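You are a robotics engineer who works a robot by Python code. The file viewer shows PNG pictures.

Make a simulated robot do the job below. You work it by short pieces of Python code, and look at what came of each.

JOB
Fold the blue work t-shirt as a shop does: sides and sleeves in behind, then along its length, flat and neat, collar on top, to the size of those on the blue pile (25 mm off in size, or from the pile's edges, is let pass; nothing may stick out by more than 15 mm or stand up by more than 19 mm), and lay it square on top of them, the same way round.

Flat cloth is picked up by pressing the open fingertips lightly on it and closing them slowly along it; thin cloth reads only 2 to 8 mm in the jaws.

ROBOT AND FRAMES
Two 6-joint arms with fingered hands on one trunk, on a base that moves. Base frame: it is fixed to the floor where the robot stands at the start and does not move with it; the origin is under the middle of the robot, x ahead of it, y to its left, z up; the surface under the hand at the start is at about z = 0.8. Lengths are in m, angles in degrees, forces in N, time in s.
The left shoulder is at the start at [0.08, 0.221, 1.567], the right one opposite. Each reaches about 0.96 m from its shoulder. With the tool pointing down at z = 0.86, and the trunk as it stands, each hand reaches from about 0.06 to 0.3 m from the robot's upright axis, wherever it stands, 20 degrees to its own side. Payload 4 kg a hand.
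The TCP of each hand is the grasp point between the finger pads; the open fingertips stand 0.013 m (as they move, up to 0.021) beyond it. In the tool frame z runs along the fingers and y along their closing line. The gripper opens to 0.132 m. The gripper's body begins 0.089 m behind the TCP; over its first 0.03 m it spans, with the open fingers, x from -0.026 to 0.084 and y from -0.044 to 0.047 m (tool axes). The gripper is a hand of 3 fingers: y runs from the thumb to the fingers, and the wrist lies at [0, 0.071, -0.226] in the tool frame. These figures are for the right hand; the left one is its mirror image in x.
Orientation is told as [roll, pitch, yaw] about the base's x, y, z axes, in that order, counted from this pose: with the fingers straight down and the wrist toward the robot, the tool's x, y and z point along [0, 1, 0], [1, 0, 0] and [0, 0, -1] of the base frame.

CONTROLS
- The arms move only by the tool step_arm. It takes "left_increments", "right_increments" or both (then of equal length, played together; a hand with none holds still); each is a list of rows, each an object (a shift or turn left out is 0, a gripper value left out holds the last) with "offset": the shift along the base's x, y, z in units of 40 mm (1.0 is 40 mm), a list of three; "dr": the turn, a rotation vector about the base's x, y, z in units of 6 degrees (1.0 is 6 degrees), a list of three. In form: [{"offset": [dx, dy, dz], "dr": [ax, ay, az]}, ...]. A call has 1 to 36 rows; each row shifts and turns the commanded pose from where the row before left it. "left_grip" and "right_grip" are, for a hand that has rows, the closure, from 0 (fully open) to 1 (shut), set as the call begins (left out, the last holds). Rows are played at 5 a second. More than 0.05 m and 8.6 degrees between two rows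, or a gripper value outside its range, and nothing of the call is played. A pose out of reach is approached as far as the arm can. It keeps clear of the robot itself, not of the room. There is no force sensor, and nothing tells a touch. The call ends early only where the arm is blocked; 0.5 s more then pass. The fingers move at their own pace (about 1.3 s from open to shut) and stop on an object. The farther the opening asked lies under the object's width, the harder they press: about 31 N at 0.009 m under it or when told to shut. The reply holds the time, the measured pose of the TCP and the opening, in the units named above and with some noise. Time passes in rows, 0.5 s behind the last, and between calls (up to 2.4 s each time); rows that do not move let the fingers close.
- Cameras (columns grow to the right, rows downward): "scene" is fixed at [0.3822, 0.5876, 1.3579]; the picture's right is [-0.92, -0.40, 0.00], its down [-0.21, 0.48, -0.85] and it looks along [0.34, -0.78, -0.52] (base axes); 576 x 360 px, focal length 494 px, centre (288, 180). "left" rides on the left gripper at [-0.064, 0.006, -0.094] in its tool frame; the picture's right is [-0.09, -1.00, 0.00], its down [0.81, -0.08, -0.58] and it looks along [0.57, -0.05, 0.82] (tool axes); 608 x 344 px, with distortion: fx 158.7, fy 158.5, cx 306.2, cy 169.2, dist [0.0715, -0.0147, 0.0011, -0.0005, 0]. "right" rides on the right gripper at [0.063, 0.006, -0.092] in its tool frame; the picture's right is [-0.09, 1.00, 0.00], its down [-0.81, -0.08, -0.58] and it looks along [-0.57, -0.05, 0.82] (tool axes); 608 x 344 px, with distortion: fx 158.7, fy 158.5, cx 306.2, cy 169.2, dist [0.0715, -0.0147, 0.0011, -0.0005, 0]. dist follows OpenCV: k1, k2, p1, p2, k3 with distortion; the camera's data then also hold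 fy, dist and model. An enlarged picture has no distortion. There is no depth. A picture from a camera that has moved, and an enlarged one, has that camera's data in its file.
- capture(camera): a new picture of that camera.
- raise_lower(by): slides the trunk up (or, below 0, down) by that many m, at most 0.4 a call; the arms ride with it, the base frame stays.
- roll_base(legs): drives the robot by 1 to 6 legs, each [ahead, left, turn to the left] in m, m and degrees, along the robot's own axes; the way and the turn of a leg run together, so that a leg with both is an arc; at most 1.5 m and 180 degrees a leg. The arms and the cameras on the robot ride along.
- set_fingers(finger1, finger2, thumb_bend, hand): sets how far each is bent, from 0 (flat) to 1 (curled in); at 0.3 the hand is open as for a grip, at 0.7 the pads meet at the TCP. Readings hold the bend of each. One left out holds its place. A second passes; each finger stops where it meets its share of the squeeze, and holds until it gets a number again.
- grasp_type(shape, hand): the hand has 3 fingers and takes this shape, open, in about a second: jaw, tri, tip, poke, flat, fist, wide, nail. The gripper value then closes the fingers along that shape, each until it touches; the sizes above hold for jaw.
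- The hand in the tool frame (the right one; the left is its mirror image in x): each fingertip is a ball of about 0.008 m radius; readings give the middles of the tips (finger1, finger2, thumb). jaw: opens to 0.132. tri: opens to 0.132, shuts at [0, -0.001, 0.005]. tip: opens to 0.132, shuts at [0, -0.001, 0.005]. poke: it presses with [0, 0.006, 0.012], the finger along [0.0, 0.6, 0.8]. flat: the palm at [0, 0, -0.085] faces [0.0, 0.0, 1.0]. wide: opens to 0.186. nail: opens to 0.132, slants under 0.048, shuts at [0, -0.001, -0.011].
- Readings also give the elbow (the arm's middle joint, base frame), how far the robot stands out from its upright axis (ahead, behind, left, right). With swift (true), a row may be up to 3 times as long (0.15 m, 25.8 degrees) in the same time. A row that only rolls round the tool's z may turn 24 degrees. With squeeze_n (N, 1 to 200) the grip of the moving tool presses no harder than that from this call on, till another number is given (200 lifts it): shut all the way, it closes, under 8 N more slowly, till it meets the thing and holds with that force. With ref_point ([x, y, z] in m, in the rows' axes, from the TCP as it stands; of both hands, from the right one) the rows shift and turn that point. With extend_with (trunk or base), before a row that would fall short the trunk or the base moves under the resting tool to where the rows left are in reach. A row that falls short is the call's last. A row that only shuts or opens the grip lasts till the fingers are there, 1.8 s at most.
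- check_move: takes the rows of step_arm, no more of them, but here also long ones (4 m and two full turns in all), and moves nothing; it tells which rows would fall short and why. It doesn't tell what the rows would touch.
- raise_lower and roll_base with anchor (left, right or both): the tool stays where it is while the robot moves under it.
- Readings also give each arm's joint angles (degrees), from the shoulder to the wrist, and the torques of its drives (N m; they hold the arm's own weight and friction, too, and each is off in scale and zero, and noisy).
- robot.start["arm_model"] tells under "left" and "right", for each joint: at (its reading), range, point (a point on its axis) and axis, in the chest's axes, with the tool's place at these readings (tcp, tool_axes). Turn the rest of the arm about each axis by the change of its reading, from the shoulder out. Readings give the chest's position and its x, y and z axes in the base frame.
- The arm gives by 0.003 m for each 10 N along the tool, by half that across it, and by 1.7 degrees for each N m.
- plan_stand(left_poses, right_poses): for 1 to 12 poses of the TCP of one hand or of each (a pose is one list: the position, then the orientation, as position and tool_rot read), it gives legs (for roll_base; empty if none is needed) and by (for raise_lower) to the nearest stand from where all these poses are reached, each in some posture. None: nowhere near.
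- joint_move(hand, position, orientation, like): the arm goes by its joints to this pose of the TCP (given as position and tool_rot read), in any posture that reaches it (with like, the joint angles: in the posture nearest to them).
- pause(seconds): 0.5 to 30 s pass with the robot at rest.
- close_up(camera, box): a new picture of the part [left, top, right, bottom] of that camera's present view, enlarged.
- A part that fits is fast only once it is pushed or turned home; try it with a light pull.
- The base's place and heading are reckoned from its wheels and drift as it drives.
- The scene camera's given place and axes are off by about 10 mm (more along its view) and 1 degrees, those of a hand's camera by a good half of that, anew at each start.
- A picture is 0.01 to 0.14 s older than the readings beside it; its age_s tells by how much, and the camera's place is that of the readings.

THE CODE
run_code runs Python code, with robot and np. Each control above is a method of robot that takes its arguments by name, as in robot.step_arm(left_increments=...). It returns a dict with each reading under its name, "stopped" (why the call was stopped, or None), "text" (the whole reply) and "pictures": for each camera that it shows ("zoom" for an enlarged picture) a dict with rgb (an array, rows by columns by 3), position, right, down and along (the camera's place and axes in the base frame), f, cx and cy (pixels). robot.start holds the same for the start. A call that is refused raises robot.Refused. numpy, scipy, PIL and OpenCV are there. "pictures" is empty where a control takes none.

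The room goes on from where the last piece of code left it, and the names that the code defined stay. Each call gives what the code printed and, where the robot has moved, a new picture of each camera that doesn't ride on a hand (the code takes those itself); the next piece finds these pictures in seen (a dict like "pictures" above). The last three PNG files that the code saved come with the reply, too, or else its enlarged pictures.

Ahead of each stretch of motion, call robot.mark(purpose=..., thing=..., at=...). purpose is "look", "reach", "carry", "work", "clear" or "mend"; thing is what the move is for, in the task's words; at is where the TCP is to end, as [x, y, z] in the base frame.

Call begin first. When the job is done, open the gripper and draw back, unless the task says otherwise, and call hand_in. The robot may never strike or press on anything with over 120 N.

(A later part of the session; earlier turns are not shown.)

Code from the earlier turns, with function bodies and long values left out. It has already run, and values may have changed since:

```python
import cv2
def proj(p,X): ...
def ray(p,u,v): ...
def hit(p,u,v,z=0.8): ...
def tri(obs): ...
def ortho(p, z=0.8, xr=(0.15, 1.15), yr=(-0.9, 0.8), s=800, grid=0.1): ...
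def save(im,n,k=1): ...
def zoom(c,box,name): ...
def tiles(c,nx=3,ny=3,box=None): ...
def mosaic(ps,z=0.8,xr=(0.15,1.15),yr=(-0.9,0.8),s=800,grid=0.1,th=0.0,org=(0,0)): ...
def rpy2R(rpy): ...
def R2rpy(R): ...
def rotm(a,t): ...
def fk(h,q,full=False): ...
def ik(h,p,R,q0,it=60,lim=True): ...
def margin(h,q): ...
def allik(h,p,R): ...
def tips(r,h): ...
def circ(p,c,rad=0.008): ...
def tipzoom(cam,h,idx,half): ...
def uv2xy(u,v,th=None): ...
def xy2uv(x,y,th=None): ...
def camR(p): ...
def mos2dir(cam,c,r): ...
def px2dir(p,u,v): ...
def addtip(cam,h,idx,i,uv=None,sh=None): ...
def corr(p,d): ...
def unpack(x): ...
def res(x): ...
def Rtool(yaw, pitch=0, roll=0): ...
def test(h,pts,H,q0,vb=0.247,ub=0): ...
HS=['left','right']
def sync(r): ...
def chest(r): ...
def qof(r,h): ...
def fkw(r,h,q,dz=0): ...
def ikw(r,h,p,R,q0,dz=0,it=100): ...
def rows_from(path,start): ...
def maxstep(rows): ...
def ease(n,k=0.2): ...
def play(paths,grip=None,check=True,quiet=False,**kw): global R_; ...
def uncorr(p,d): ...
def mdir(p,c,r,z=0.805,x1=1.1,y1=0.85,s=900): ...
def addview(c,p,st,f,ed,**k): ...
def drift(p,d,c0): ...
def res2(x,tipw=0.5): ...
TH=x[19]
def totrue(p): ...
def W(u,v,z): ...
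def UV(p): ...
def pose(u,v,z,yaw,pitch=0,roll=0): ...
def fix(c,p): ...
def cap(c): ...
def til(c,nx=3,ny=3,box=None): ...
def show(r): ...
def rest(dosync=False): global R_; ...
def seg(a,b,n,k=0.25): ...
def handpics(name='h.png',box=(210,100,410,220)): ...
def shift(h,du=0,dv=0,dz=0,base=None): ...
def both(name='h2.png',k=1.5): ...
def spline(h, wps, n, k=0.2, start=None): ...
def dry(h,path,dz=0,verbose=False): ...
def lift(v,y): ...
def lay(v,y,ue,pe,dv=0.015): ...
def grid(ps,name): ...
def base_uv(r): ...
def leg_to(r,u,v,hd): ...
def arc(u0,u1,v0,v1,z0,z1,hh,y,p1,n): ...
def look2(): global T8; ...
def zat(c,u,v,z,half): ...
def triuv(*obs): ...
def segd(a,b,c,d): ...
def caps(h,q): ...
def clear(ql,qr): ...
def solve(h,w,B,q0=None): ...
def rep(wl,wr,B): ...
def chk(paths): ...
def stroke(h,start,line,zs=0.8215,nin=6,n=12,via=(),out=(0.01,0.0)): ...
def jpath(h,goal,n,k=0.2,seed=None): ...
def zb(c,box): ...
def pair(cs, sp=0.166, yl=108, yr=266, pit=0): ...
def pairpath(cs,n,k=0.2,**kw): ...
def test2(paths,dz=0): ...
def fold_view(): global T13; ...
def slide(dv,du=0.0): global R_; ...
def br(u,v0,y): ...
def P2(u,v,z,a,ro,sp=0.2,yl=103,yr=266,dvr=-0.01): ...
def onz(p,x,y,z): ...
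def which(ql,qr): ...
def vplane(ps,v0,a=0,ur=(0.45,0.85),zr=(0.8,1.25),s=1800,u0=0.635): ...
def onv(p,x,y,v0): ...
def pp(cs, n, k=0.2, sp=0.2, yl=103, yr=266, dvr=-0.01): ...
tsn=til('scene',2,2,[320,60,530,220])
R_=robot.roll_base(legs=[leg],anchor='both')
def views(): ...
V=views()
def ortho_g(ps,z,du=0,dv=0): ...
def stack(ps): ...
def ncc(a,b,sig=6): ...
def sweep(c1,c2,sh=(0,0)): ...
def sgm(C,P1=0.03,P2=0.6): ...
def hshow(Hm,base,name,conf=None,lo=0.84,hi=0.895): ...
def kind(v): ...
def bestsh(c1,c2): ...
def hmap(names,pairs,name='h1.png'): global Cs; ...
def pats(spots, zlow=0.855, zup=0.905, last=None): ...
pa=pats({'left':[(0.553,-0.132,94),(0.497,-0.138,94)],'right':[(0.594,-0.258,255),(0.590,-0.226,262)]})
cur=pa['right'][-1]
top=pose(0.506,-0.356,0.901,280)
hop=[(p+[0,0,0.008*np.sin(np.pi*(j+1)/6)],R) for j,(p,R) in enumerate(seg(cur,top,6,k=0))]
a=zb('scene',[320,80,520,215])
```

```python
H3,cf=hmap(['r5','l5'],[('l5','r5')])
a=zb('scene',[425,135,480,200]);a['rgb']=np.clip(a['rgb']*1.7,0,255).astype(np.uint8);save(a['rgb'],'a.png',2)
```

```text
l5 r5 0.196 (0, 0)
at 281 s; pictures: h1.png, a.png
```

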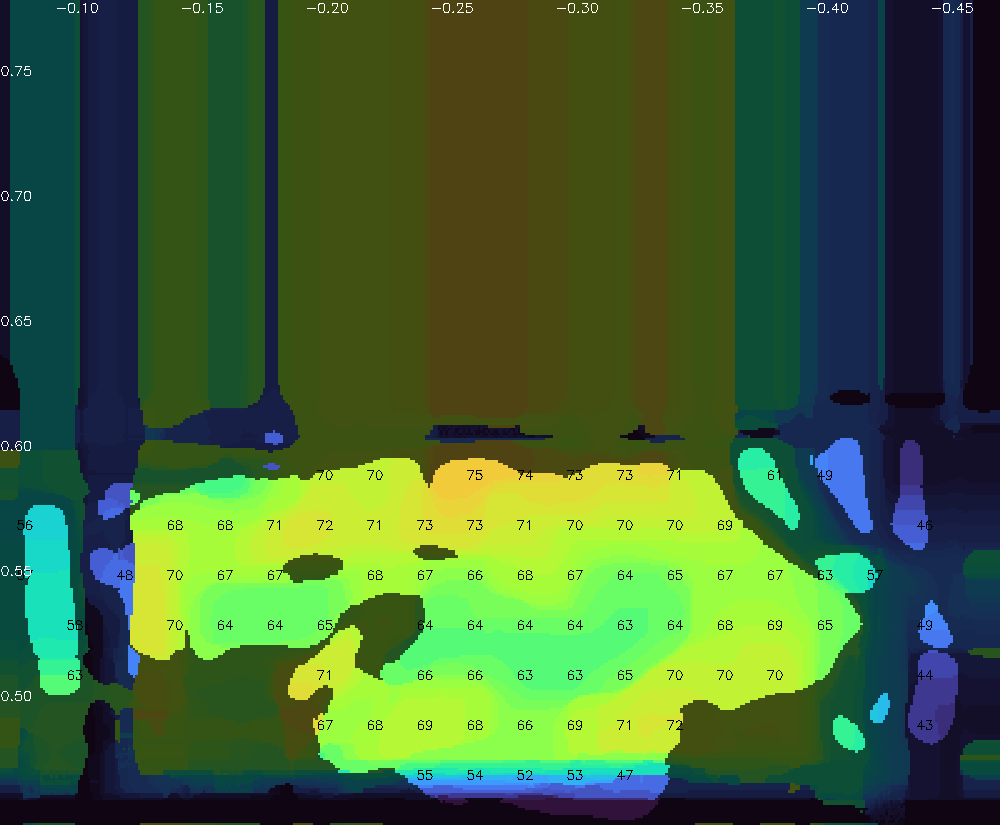

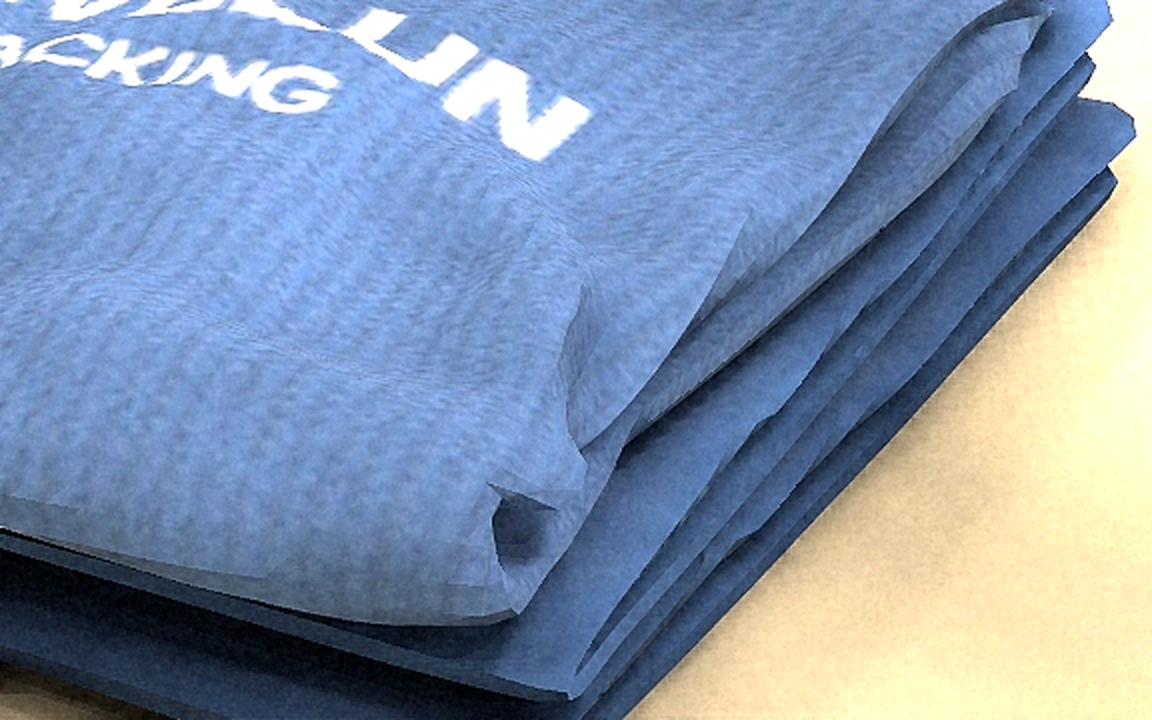

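```python
pl=spline('left',[(0.56,-0.15,1.0,96,0,0),(0.63,-0.13,1.09,96,0,0)],10,k=0.3)
pr=spline('right',[(0.506,-0.356,0.935,280,0,0),(0.57,-0.365,1.02,274,0,0),(0.66,-0.37,1.08,268,0,0)],10,k=0.3)
pa={'left':pl,'right':pr};test2(pa)
robot.mark(purpose='clear',thing='blue work t-shirt',at=[float(x) for x in pr[-1][0]])
play(pa,grip=0.0)
ps=both('h2.png',2)
```

```text
left min [-38.  13.  81.  37. -91. 112.] max [-34.  24.  83.  38. -80. 114.] end [-34.  24.  81.  38. -91. 114.] step 1.7 (np.float64(0.0165), np.float64(0.0))
right min [  34.  -18.  106.   37. -113.   68.] max [  37.    4.  112.   43. -104.   97.] end [  34.    4.  107.   43. -113.   97.] step 4.6 (np.float64(0.0308), np.float64(1.72))
clear 0.123
t 284.2 stopped None base [0.0545, -0.2099, 4.5] chest [0.0589, -0.2116, 1.5853]
left uvz [0.6298, -0.1293, 1.0901] cmd [0.63, -0.13, 1.09] rot [0.2, 0.0, 78.8] w 0.131 bend [0.3, 0.3, 0.3] q [-34.4, 23.7, 0.0, 82.7, 37.7, -91.1, 114.5] tq [0.09, 23.98, -0.18, 6.09, 0.59, 0.3, -0.23]
right uvz [0.6598, -0.3685, 1.0803] cmd [0.66, -0.37, 1.08] rot [0.0, 0.1, -109.2] w 0.1316 bend [0.3, 0.3, 0.3] q [34.3, 3.4, 0.0, 108.8, 43.6, -113.3, 97.0] tq [-1.6, 4.9, -1.92, 3.91, 0.69, 0.12, 0.12]
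at 284 s; pictures: scene, h2.png
```

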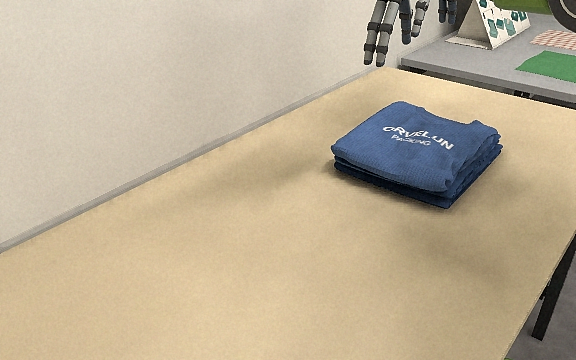

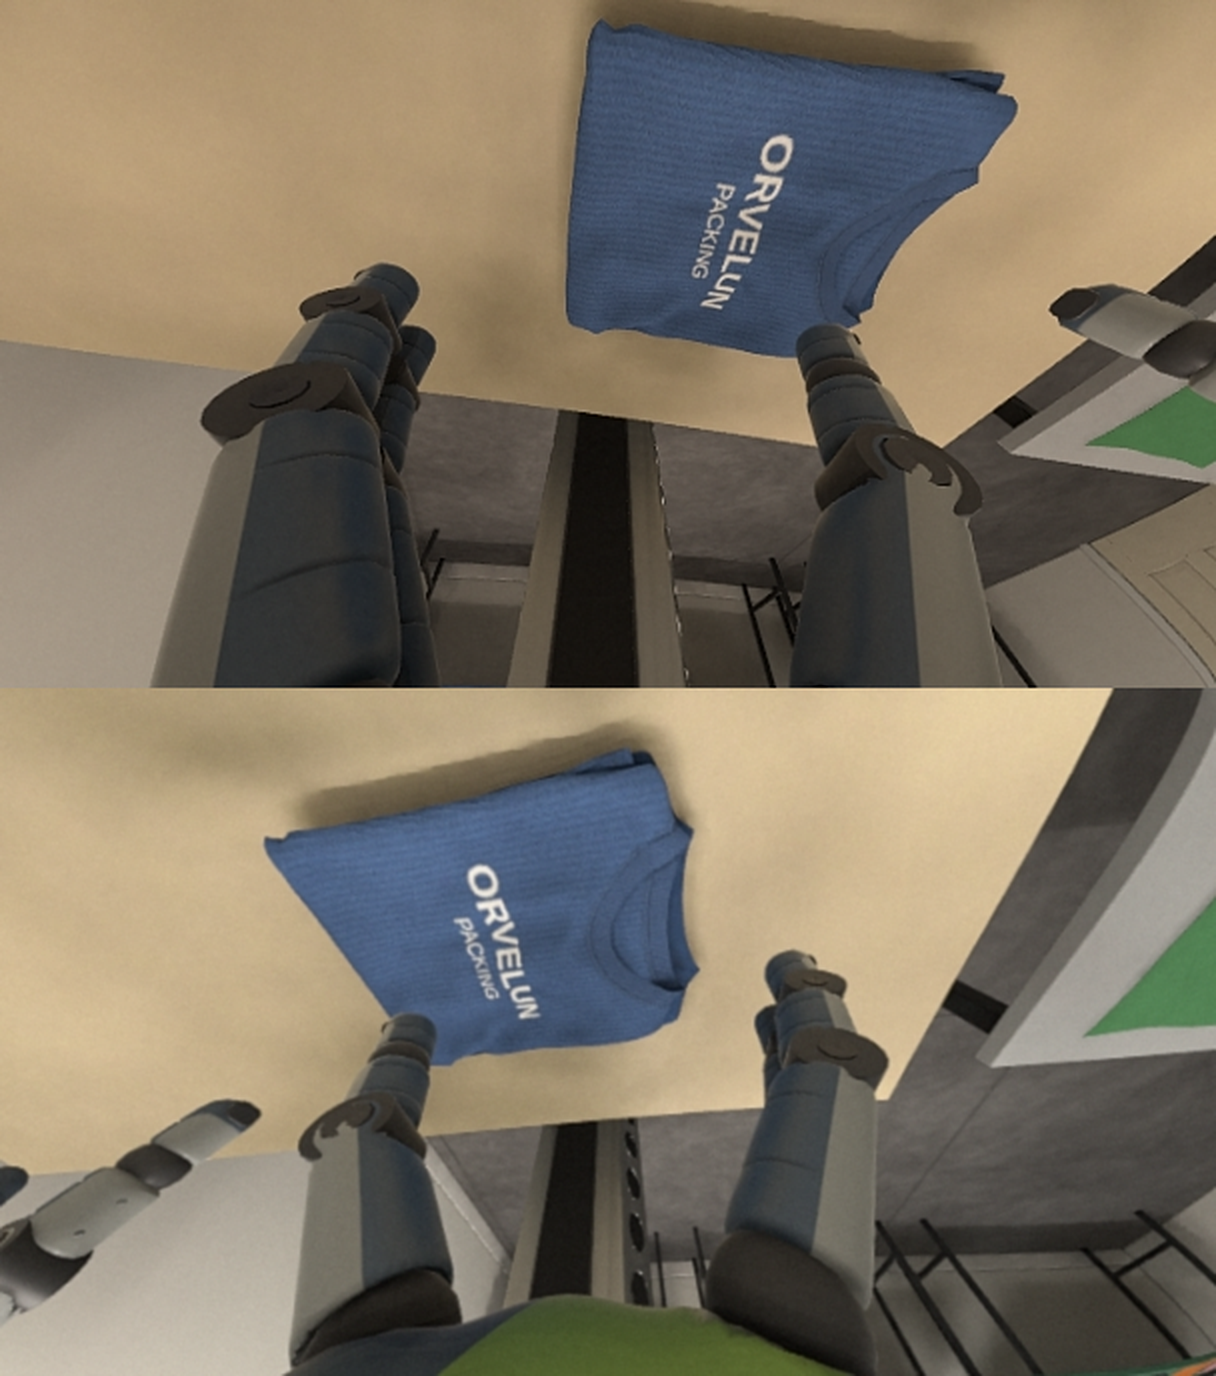

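```python
V['r6']=til('right',3,3,[120,20,365,200]);V['l6']=til('left',3,3,[270,0,520,190])
H4,cf=hmap(['r6','l6'],[('l6','r6')])
inside=np.zeros_like(cf,bool);inside[35:295,30:320]=True;ok=inside&(cf>0.3)
print('cover',ok.sum()/inside.sum(),'pcts',np.percentile(H4[ok],[5,50,95,99,100]))
kw=dict(z=0.857,xr=(0.43,0.80),yr=(-0.51,-0.05),s=1500,grid=0.05,th=TH)
ims=[np.clip(mosaic(V[c],**kw)*1.4,0,255).astype(np.uint8) for c in ('r6','l6')]
pile=np.array([(0.468,-0.115),(0.738,-0.100),(0.760,-0.414),(0.705,-0.454),(0.56,-0.468),(0.496,-0.439),(0.476,-0.42)])
for im in ims:
    pts=np.c_[(-0.05-pile[:,1])*1500,(0.80-pile[:,0])*1500].astype(np.int32);cv2.polylines(im,[pts],True,(255,0,0),1)
save(np.hstack(ims),'m.png')
```

```text
l6 r6 0.631 (0, 0)
cover 0.8924933687002653 pcts [0.86  0.867 0.876 0.878 0.878]
at 284 s; pictures: h1.png, m.png
```

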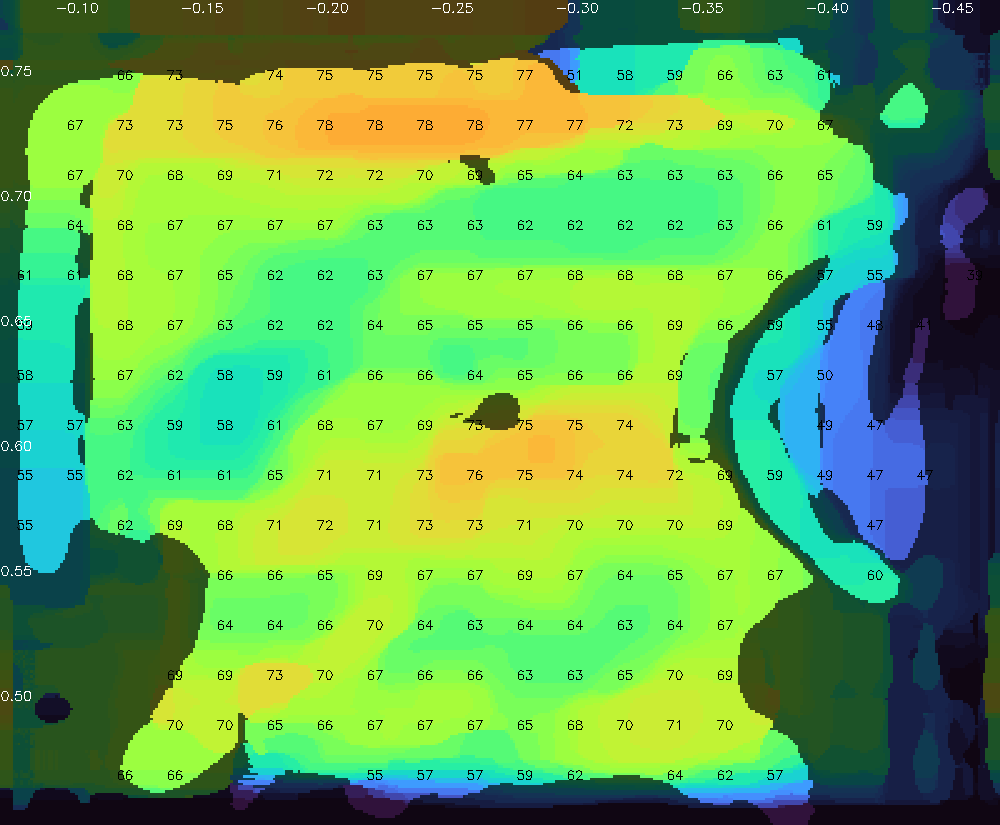

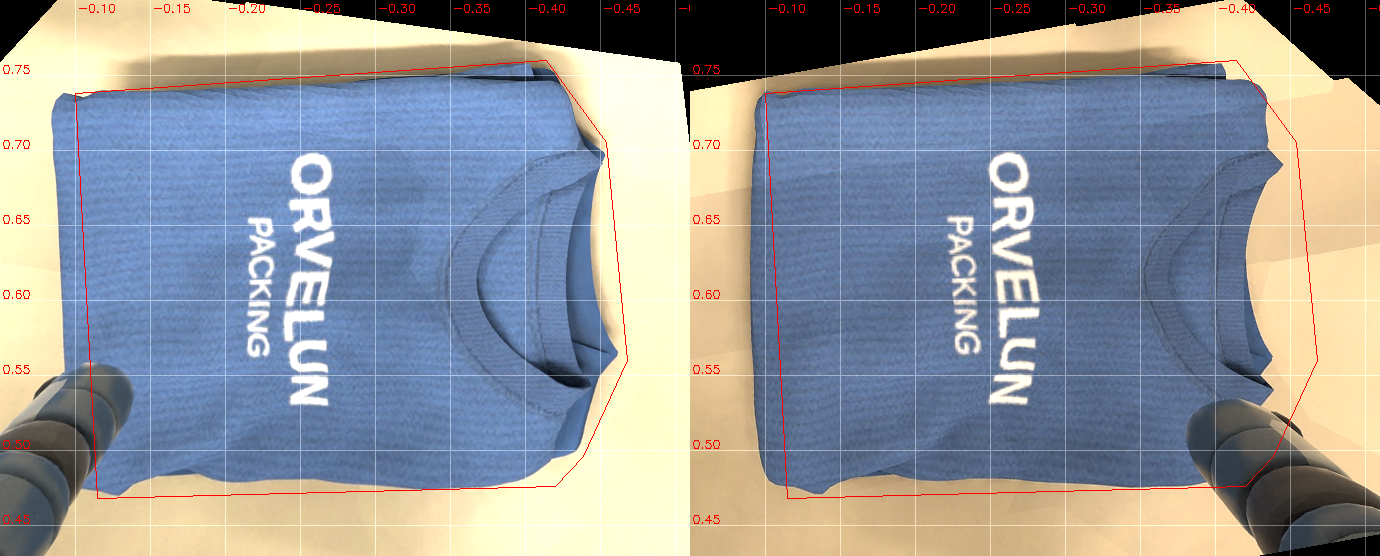

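```python
A=[zb('right',[315,120,365,175]),zb('left',[405,130,455,175]),zb('right',[295,22,355,82]),zb('left',[465,25,520,100]),zb('left',[272,140,312,175]),zb('scene',[465,112,510,145])]
for q in A: q['rgb']=np.clip(q['rgb']*1.5,0,255).astype(np.uint8)
grid(A,'g.png')
```

```text
at 284 s; pictures: g.png
```

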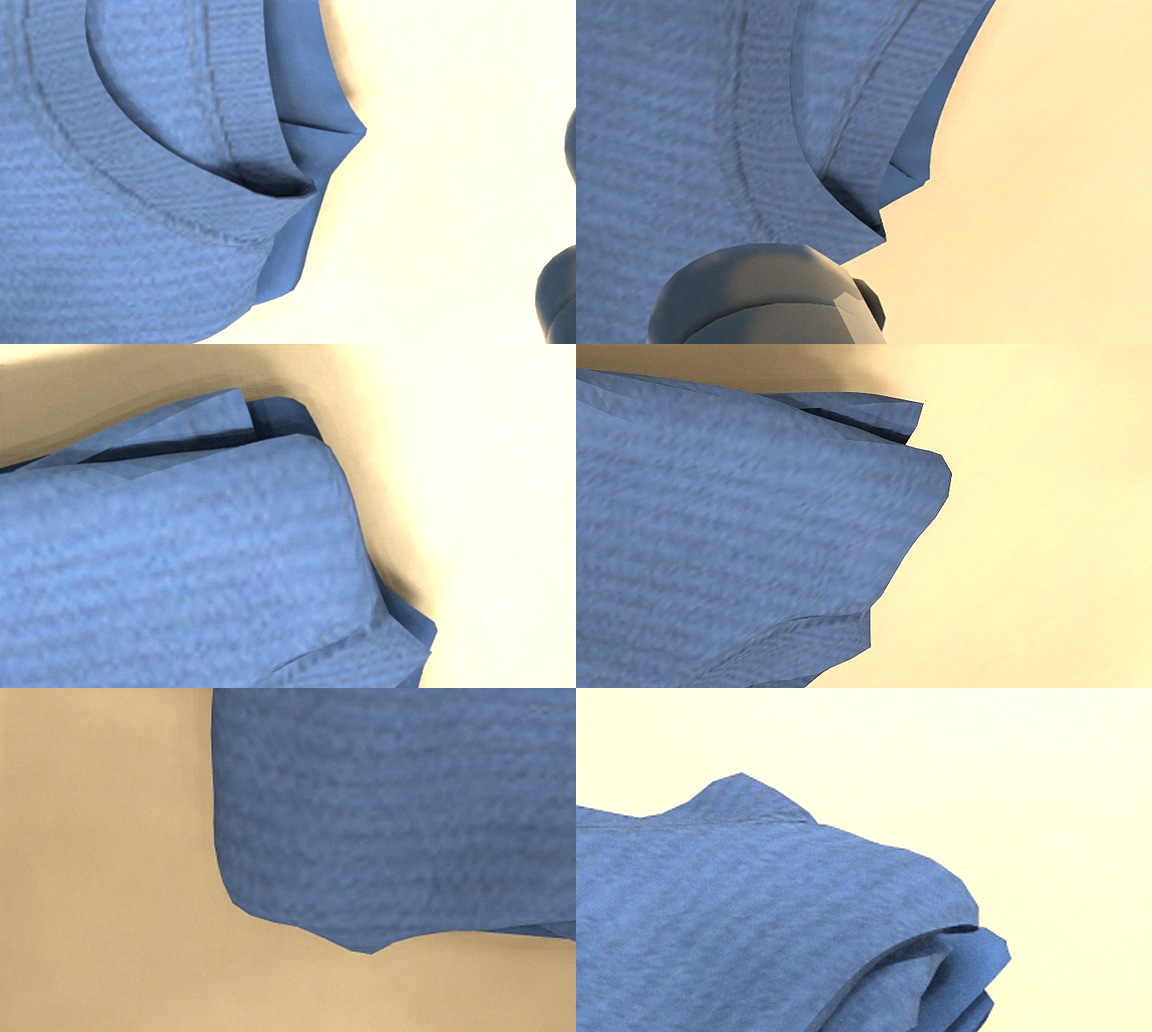

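```python
print('pile neck near',triuv((A[0],366,130),(A[1],353,180)))
print('my neck near',triuv((A[0],317,191),(A[1],309,240)),triuv((A[0],317,191),(A[5],166,85)))
print('my neck far',triuv((A[2],432,308),(A[3],294,303)))
print('my hem far',triuv((A[2],239,45),(A[3],346,59)))
print('my far shoulder',triuv((A[2],330,103),(A[3],366,111)))
print('pile near shoulder',triuv((A[0],296,290),(A[5],434,271)))
f=lambda p,x,y,z:np.round(xy2uv(*hit(p,x,y,z)[:2]),4)
print('pile far sh',f(A[2],300,57,0.835),'pile neck far',f(A[2],437,286,0.828))
print('my near fold corner',[f(A[4],x,y,0.858) for x,y in ((213,10),(213,130),(232,213),(371,265))])
print('my near shoulder',[f(A[0],x,y,0.858) for x,y in ((252,307),(200,340))])
# fold edge from the left camera, which stands right over it
im=mosaic(V['l6'],z=0.855,xr=(0.46,0.76),yr=(-0.15,-0.05),s=2000,grid=0,th=TH).astype(int);bl=im[...,2]>im[...,0]*1.15
print([(round(0.76-i/2000,3),round(-0.05-np.argmax(bl[i])/2000,4)) for i in range(50,580,50)])
im=mosaic(tsn,z=0.833,xr=(0.46,0.76),yr=(-0.2,-0.02),s=2000,grid=0.02,th=TH)
im2=mosaic(til('scene',2,2,[320,130,470,220]),z=0.833,xr=(0.46,0.76),yr=(-0.2,-0.02),s=2000,grid=0.02,th=TH)
save(np.clip(np.hstack([im,im2])*1.5,0,255).astype(np.uint8),'m.png',1.4)
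```

```text
pile neck near (array([ 0.55 , -0.469,  0.826]), array([0., 0.]))
my neck near (array([ 0.538, -0.445,  0.85 ]), array([0.001, 0.001])) (array([ 0.553, -0.439,  0.861]), array([0.008, 0.008]))
my neck far (array([ 0.69 , -0.453,  0.849]), array([0., 0.]))
my hem far (array([ 0.758, -0.403,  0.858]), array([0., 0.]))
my far shoulder (array([ 0.745, -0.425,  0.854]), array([0.003, 0.003]))
pile near shoulder (array([ 0.49 , -0.435,  0.835]), array([0.005, 0.005]))
pile far sh [ 0.755 -0.42 ] pile neck far [ 0.694 -0.459]
my near fold corner [array([ 0.535, -0.093]), array([ 0.504, -0.095]), array([ 0.481, -0.102]), array([ 0.472, -0.138])]
my near shoulder [array([ 0.495, -0.417]), array([ 0.481, -0.395])]
[(0.735, np.float64(-0.096)), (0.71, np.float64(-0.094)), (0.685, np.float64(-0.0915)), (0.66, np.float64(-0.0905)), (0.635, np.float64(-0.0905)), (0.61, np.float64(-0.0905)), (0.585, np.float64(-0.0905)), (0.56, np.float64(-0.092)), (0.535, np.float64(-0.093)), (0.51, np.float64(-0.095)), (0.485, np.float64(-0.0995))]
at 284 s; pictures: m.png
```

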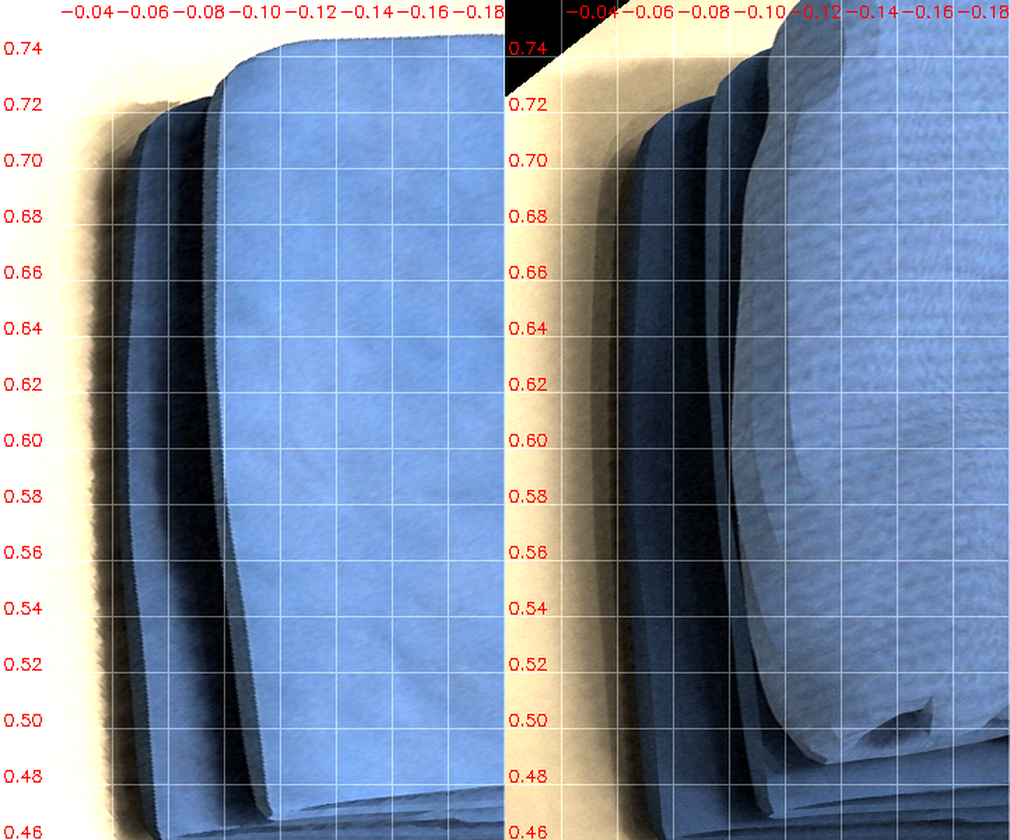

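```python
def press_rows(u,v,y,zlow=0.854): return [pose(u,v,z,y) for z in (0.882,0.866,zlow+0.002,zlow,zlow,0.864,0.884,0.899)]
def hop(a,u,v,y,n):
    return [(p+[0,0,0.006*np.sin(np.pi*(j+1)/n)],R) for j,(p,R) in enumerate(seg(a,pose(u,v,0.898,y),n,k=0))]
def chain(start,spots,ns):
    pa=list(start)
    for (u,v,y),n in zip(spots,ns):
        if n: pa+=hop(pa[-1],u,v,y,n)
        pa+=press_rows(u,v,y)
    return pa
def down(h,w0,w1,n):
    return spline(h,[w0,(0.25*w0[0]+0.75*w1[0],0.25*w0[1]+0.75*w1[1],0.96,0.25*w0[3]+0.75*w1[3],0,0),w1],n,k=0)
sl=down('left',(0.63,-0.13,1.09,96,0,0),(0.526,-0.122,0.90,94,0,0),7)
sr=down('right',(0.66,-0.37,1.08,268,0,0),(0.729,-0.335,0.90,268,0,0),7)
pa={'left':chain(sl,[(0.526,-0.122,94),(0.503,-0.183,96),(0.57,-0.197,98)],[0,2,3]),'right':chain(sr,[(0.729,-0.335,268),(0.728,-0.292,268),(0.727,-0.25,268)],[0,2,3])}
print(len(pa['left']),len(pa['right']));test2(pa);chk(pa)
```

```text
36 36
left min [-45.   8.  38.  38. -89.  91.] max [-34.  26.  82.  46. -51. 113.] end [-44.  20.  55.  40. -60. 104.] step 7.9 (np.float64(0.0332), np.float64(1.0))
right min [  17.    5.   50.   40. -109.   73.] max [ 33.  18. 103.  43. -70.  95.] end [ 17.  14.  64.  41. -77.  87.] step 8.1 (np.float64(0.0283), np.float64(0.0))
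clear 0.042
every row is in reach
at 284 s; pictures: scene
```

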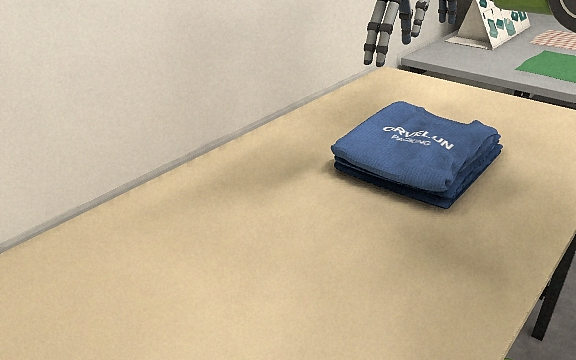

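```python
robot.mark(purpose='work',thing='blue work t-shirt',at=[float(x) for x in W(0.727,-0.25,0.854)])
play(pa,grip=1.0)
ps=both('h2.png',2)
a=zb('scene',[320,80,520,215]);save(a['rgb'],'a.png',2)
```

```text
t 292.6 stopped None base [0.0545, -0.2099, 4.5] chest [0.0589, -0.2114, 1.5853]
left uvz [0.5693, -0.1956, 0.8996] cmd [0.57, -0.197, 0.899] rot [0.0, 0.0, 80.9] w 0.0049 bend [0.75, 0.75, 0.64] q [-43.8, 19.3, 0.0, 57.0, 39.8, -60.2, 104.7] tq [0.32, 20.35, -0.14, 6.18, 0.48, 0.12, -0.19]
right uvz [0.7259, -0.2484, 0.8993] cmd [0.727, -0.25, 0.899] rot [0.0, 0.1, -109.1] w 0.0 bend [0.72, 0.67, 0.7] q [17.3, 13.0, 0.0, 66.1, 41.0, -77.4, 87.7] tq [-1.44, 6.68, -1.97, 4.46, 0.62, 0.32, 0.1]
at 293 s; pictures: scene, h2.png, a.png
```

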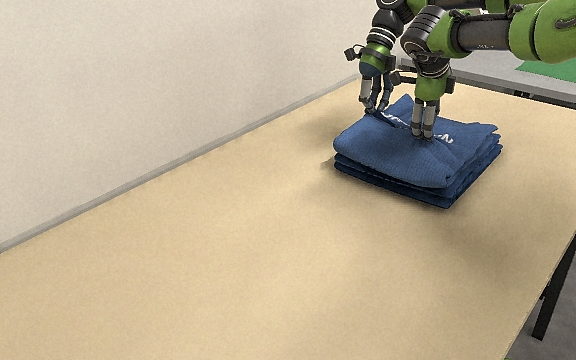

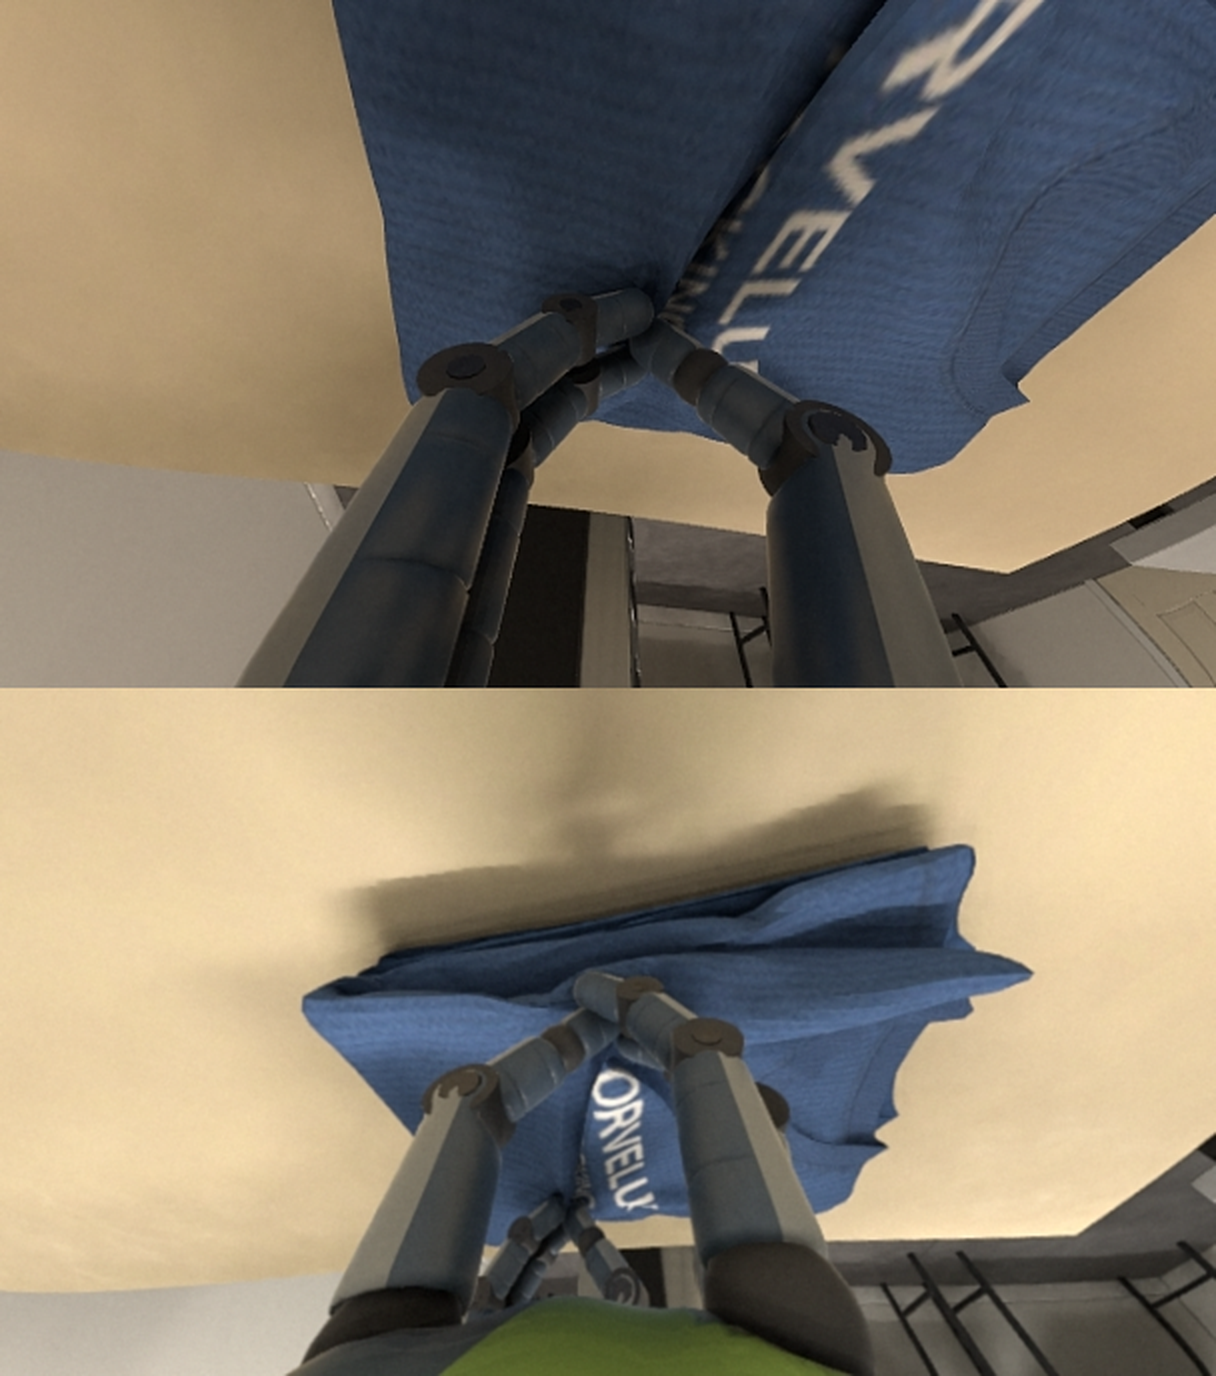

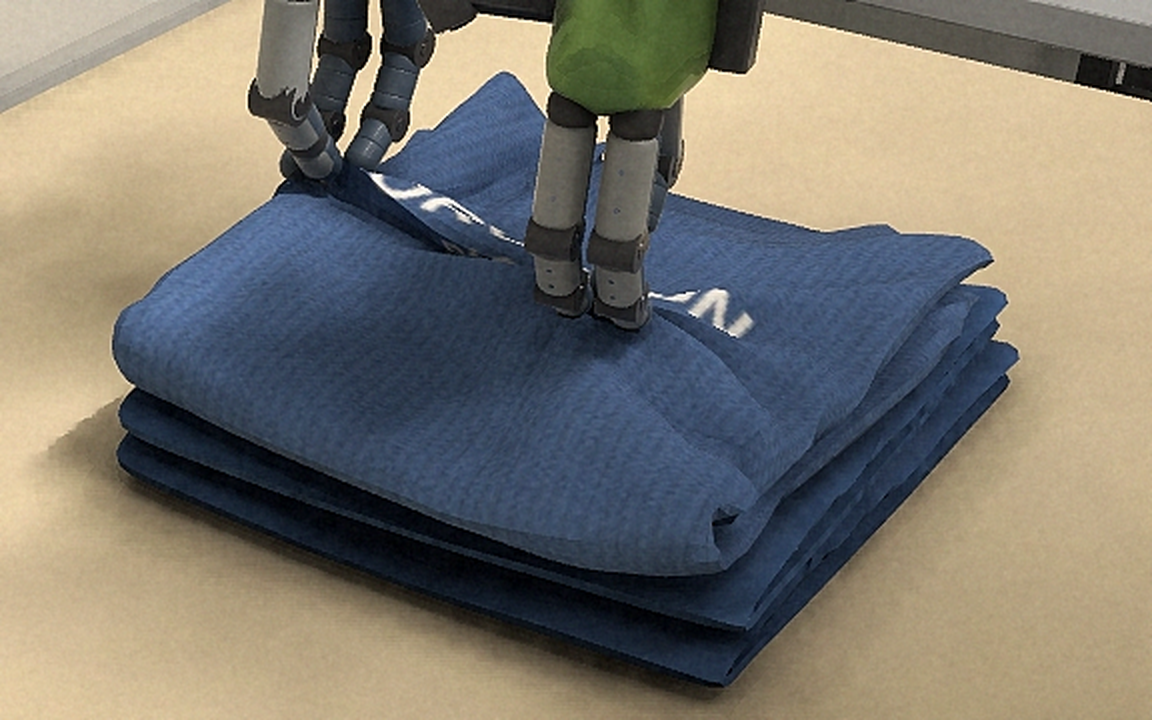

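```python
A=[zb('right',[250,115,370,185]),zb('left',[270,110,390,180]),zb('scene',[355,90,425,135]),zb('scene',[400,115,470,160])]
for q in A: q['rgb']=np.clip(q['rgb']*1.7,0,255).astype(np.uint8)
grid(A,'g.png')
for h in HS: print(np.round([UV(t) for t in tips(R_,h)],4))
V['r7']=til('right',3,3,[140,60,530,290]);V['l7']=til('left',3,2,[150,0,608,250])
kw=dict(z=0.87,xr=(0.43,0.80),yr=(-0.51,-0.05),s=1500,grid=0.05,th=TH)
save(np.hstack([np.clip(mosaic(V[c],**kw)*1.4,0,255).astype(np.uint8) for c in ('r7','l7')]),'m.png')
```

```text
[[ 0.581 -0.197  0.897]
 [ 0.558 -0.203  0.896]
 [ 0.572 -0.209  0.899]]
[[ 0.738 -0.25   0.893]
 [ 0.713 -0.263  0.897]
 [ 0.725 -0.25   0.898]]
at 293 s; pictures: g.png, m.png
```

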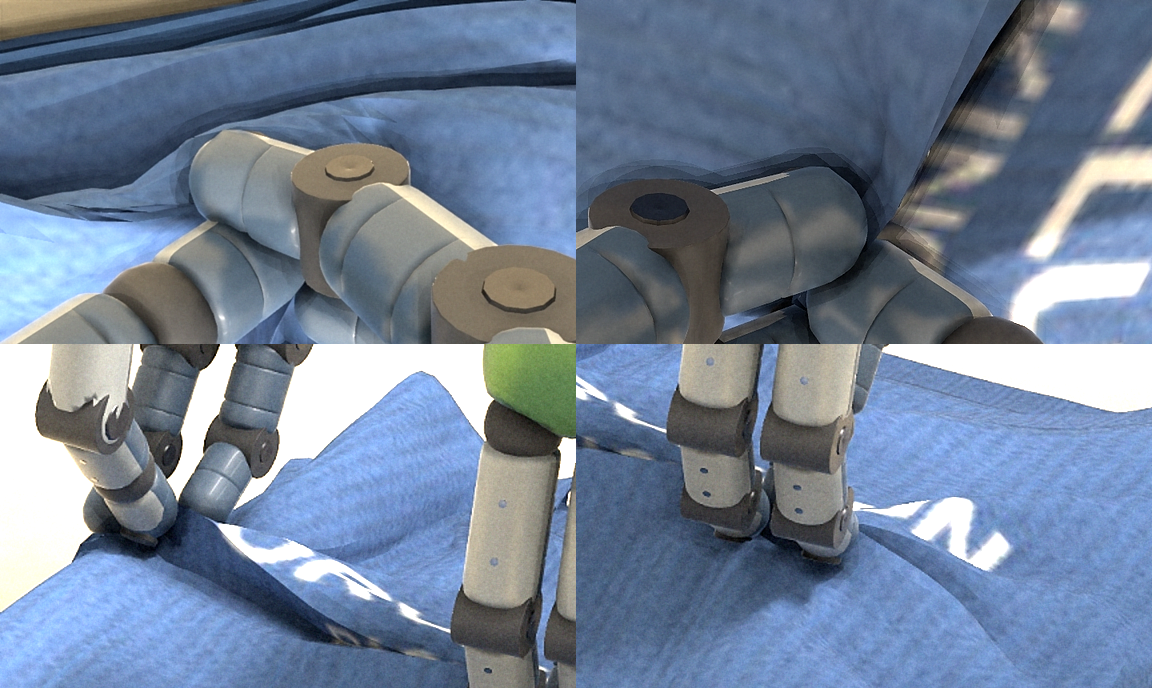

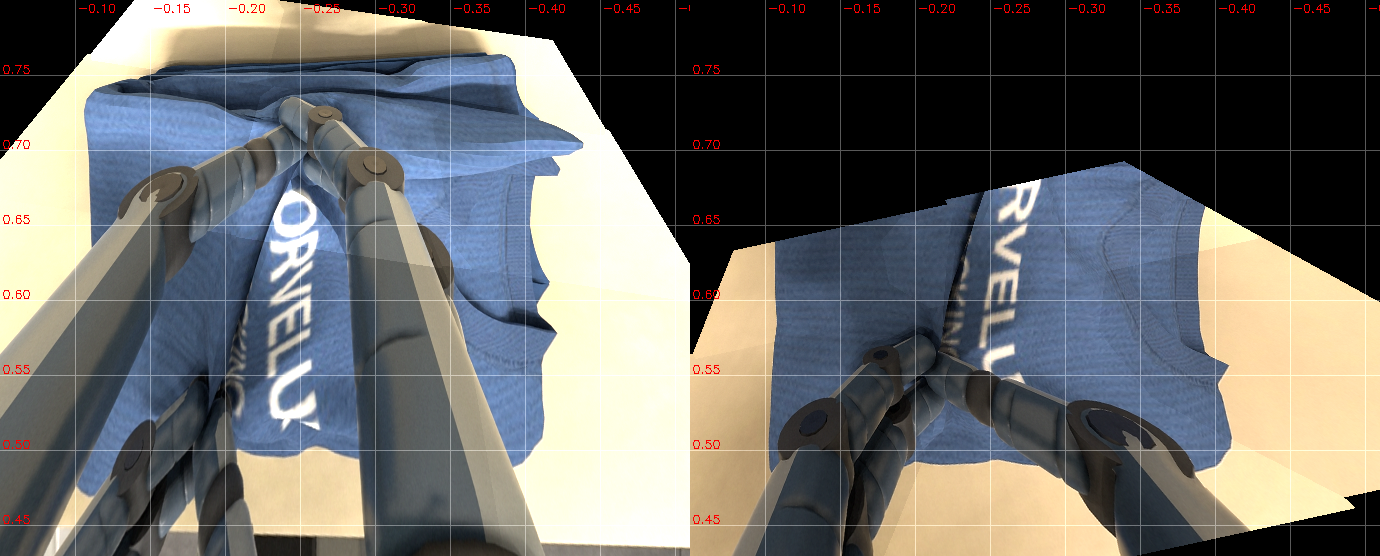

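```python
robot.mark(purpose='mend',thing='blue work t-shirt',at=[float(x) for x in W(0.727,-0.25,0.875)])
zs=[0.893,0.884,0.877,0.874]
play({'left':[pose(0.57,-0.197,z,98) for z in zs],'right':[pose(0.727,-0.25,z,268) for z in zs]},quiet=True)
a0=zb('scene',[320,80,520,215]);h0={c:cap(c) for c in HS}
zs=[0.874,0.875,0.876,0.877]
play({'left':[pose(0.57,-0.197,z,98) for z in zs],'right':[pose(0.727,-0.25,z,268) for z in zs]},grip=0.74)
a=zb('scene',[320,80,520,215]);h1={c:cap(c) for c in HS}
grid([a0,a,h0['left'],h1['left'],h0['right'],h1['right']],'g.png')
```

```text
t 296.4 stopped None base [0.0545, -0.2099, 4.5] chest [0.0593, -0.2116, 1.5853]
left uvz [0.5699, -0.1957, 0.8775] cmd [0.57, -0.197, 0.877] rot [0.0, 0.0, 80.9] w 0.0348 bend [0.59, 0.6, 0.59] q [-43.8, 21.3, 0.0, 50.0, 41.8, -56.4, 100.8] tq [-0.43, 21.12, -0.12, 5.79, 0.43, 0.1, -0.2]
right uvz [0.7273, -0.2484, 0.8768] cmd [0.727, -0.25, 0.877] rot [0.0, 0.1, -109.1] w 0.036 bend [0.6, 0.6, 0.59] q [17.3, 14.7, 0.0, 59.8, 41.7, -74.0, 84.6] tq [-1.29, 7.15, -1.97, 4.19, 0.63, 0.0, 0.09]
at 297 s; pictures: scene, g.png
```

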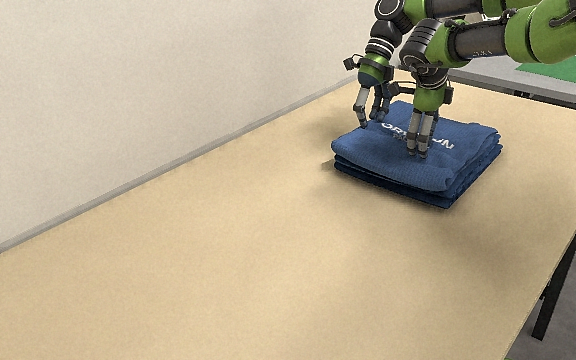

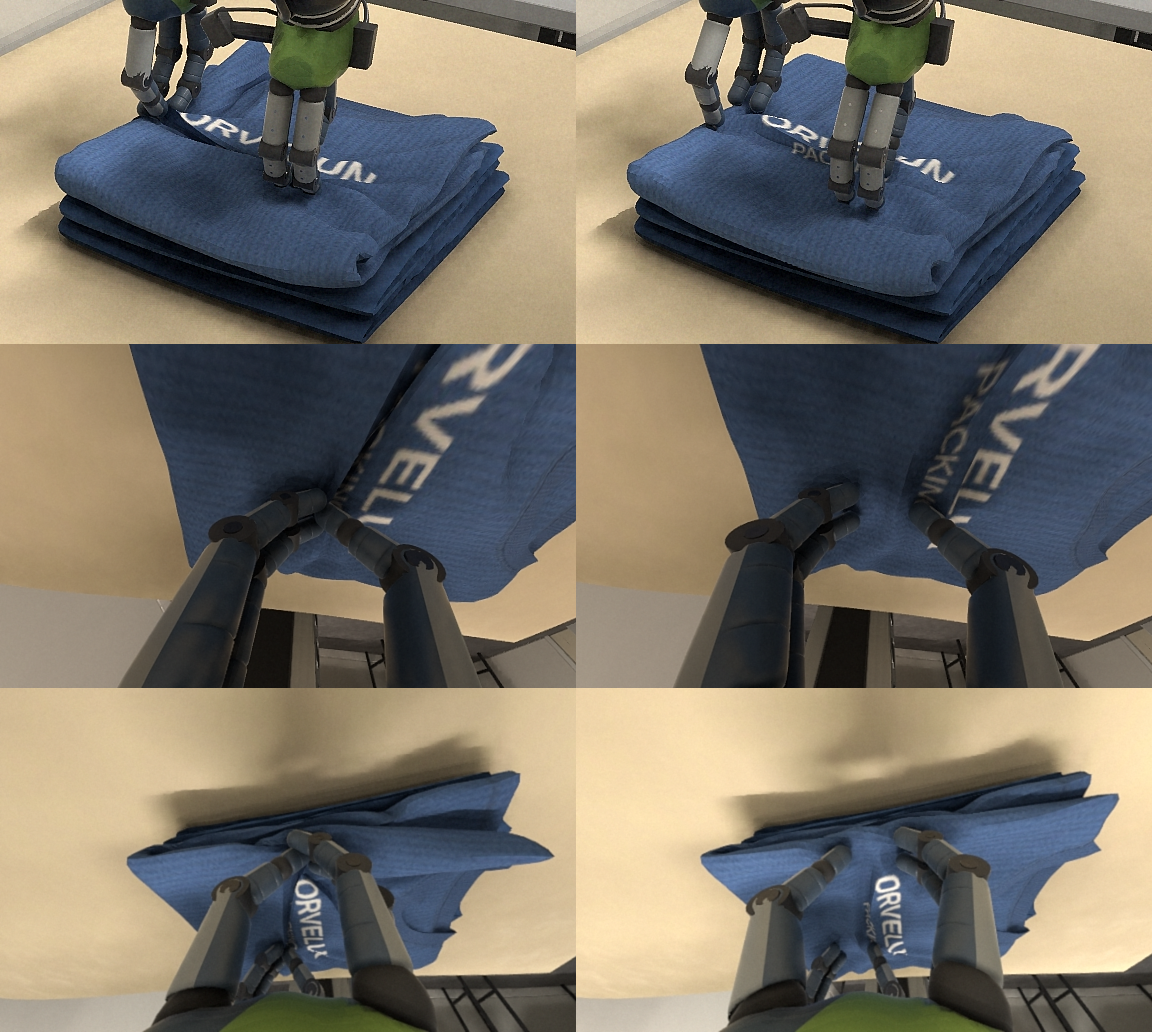

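```python
V['r8']=til('right',3,3,[110,60,590,290]);V['l8']=til('left',3,2,[110,0,608,260])
H5,cf=hmap(['r8','l8'],[('l8','r8')])
kw=dict(z=0.865,xr=(0.43,0.80),yr=(-0.51,-0.05),s=1500,grid=0.05,th=TH)
save(np.hstack([np.clip(mosaic(V[c],**kw)*1.4,0,255).astype(np.uint8) for c in ('r8','l8')]),'m.png')
a=zb('scene',[320,80,520,215]);save(a['rgb'],'a.png',2)
```

```text
l8 r8 0.062 (0, 2)
at 297 s; pictures: h1.png, m.png, a.png
```

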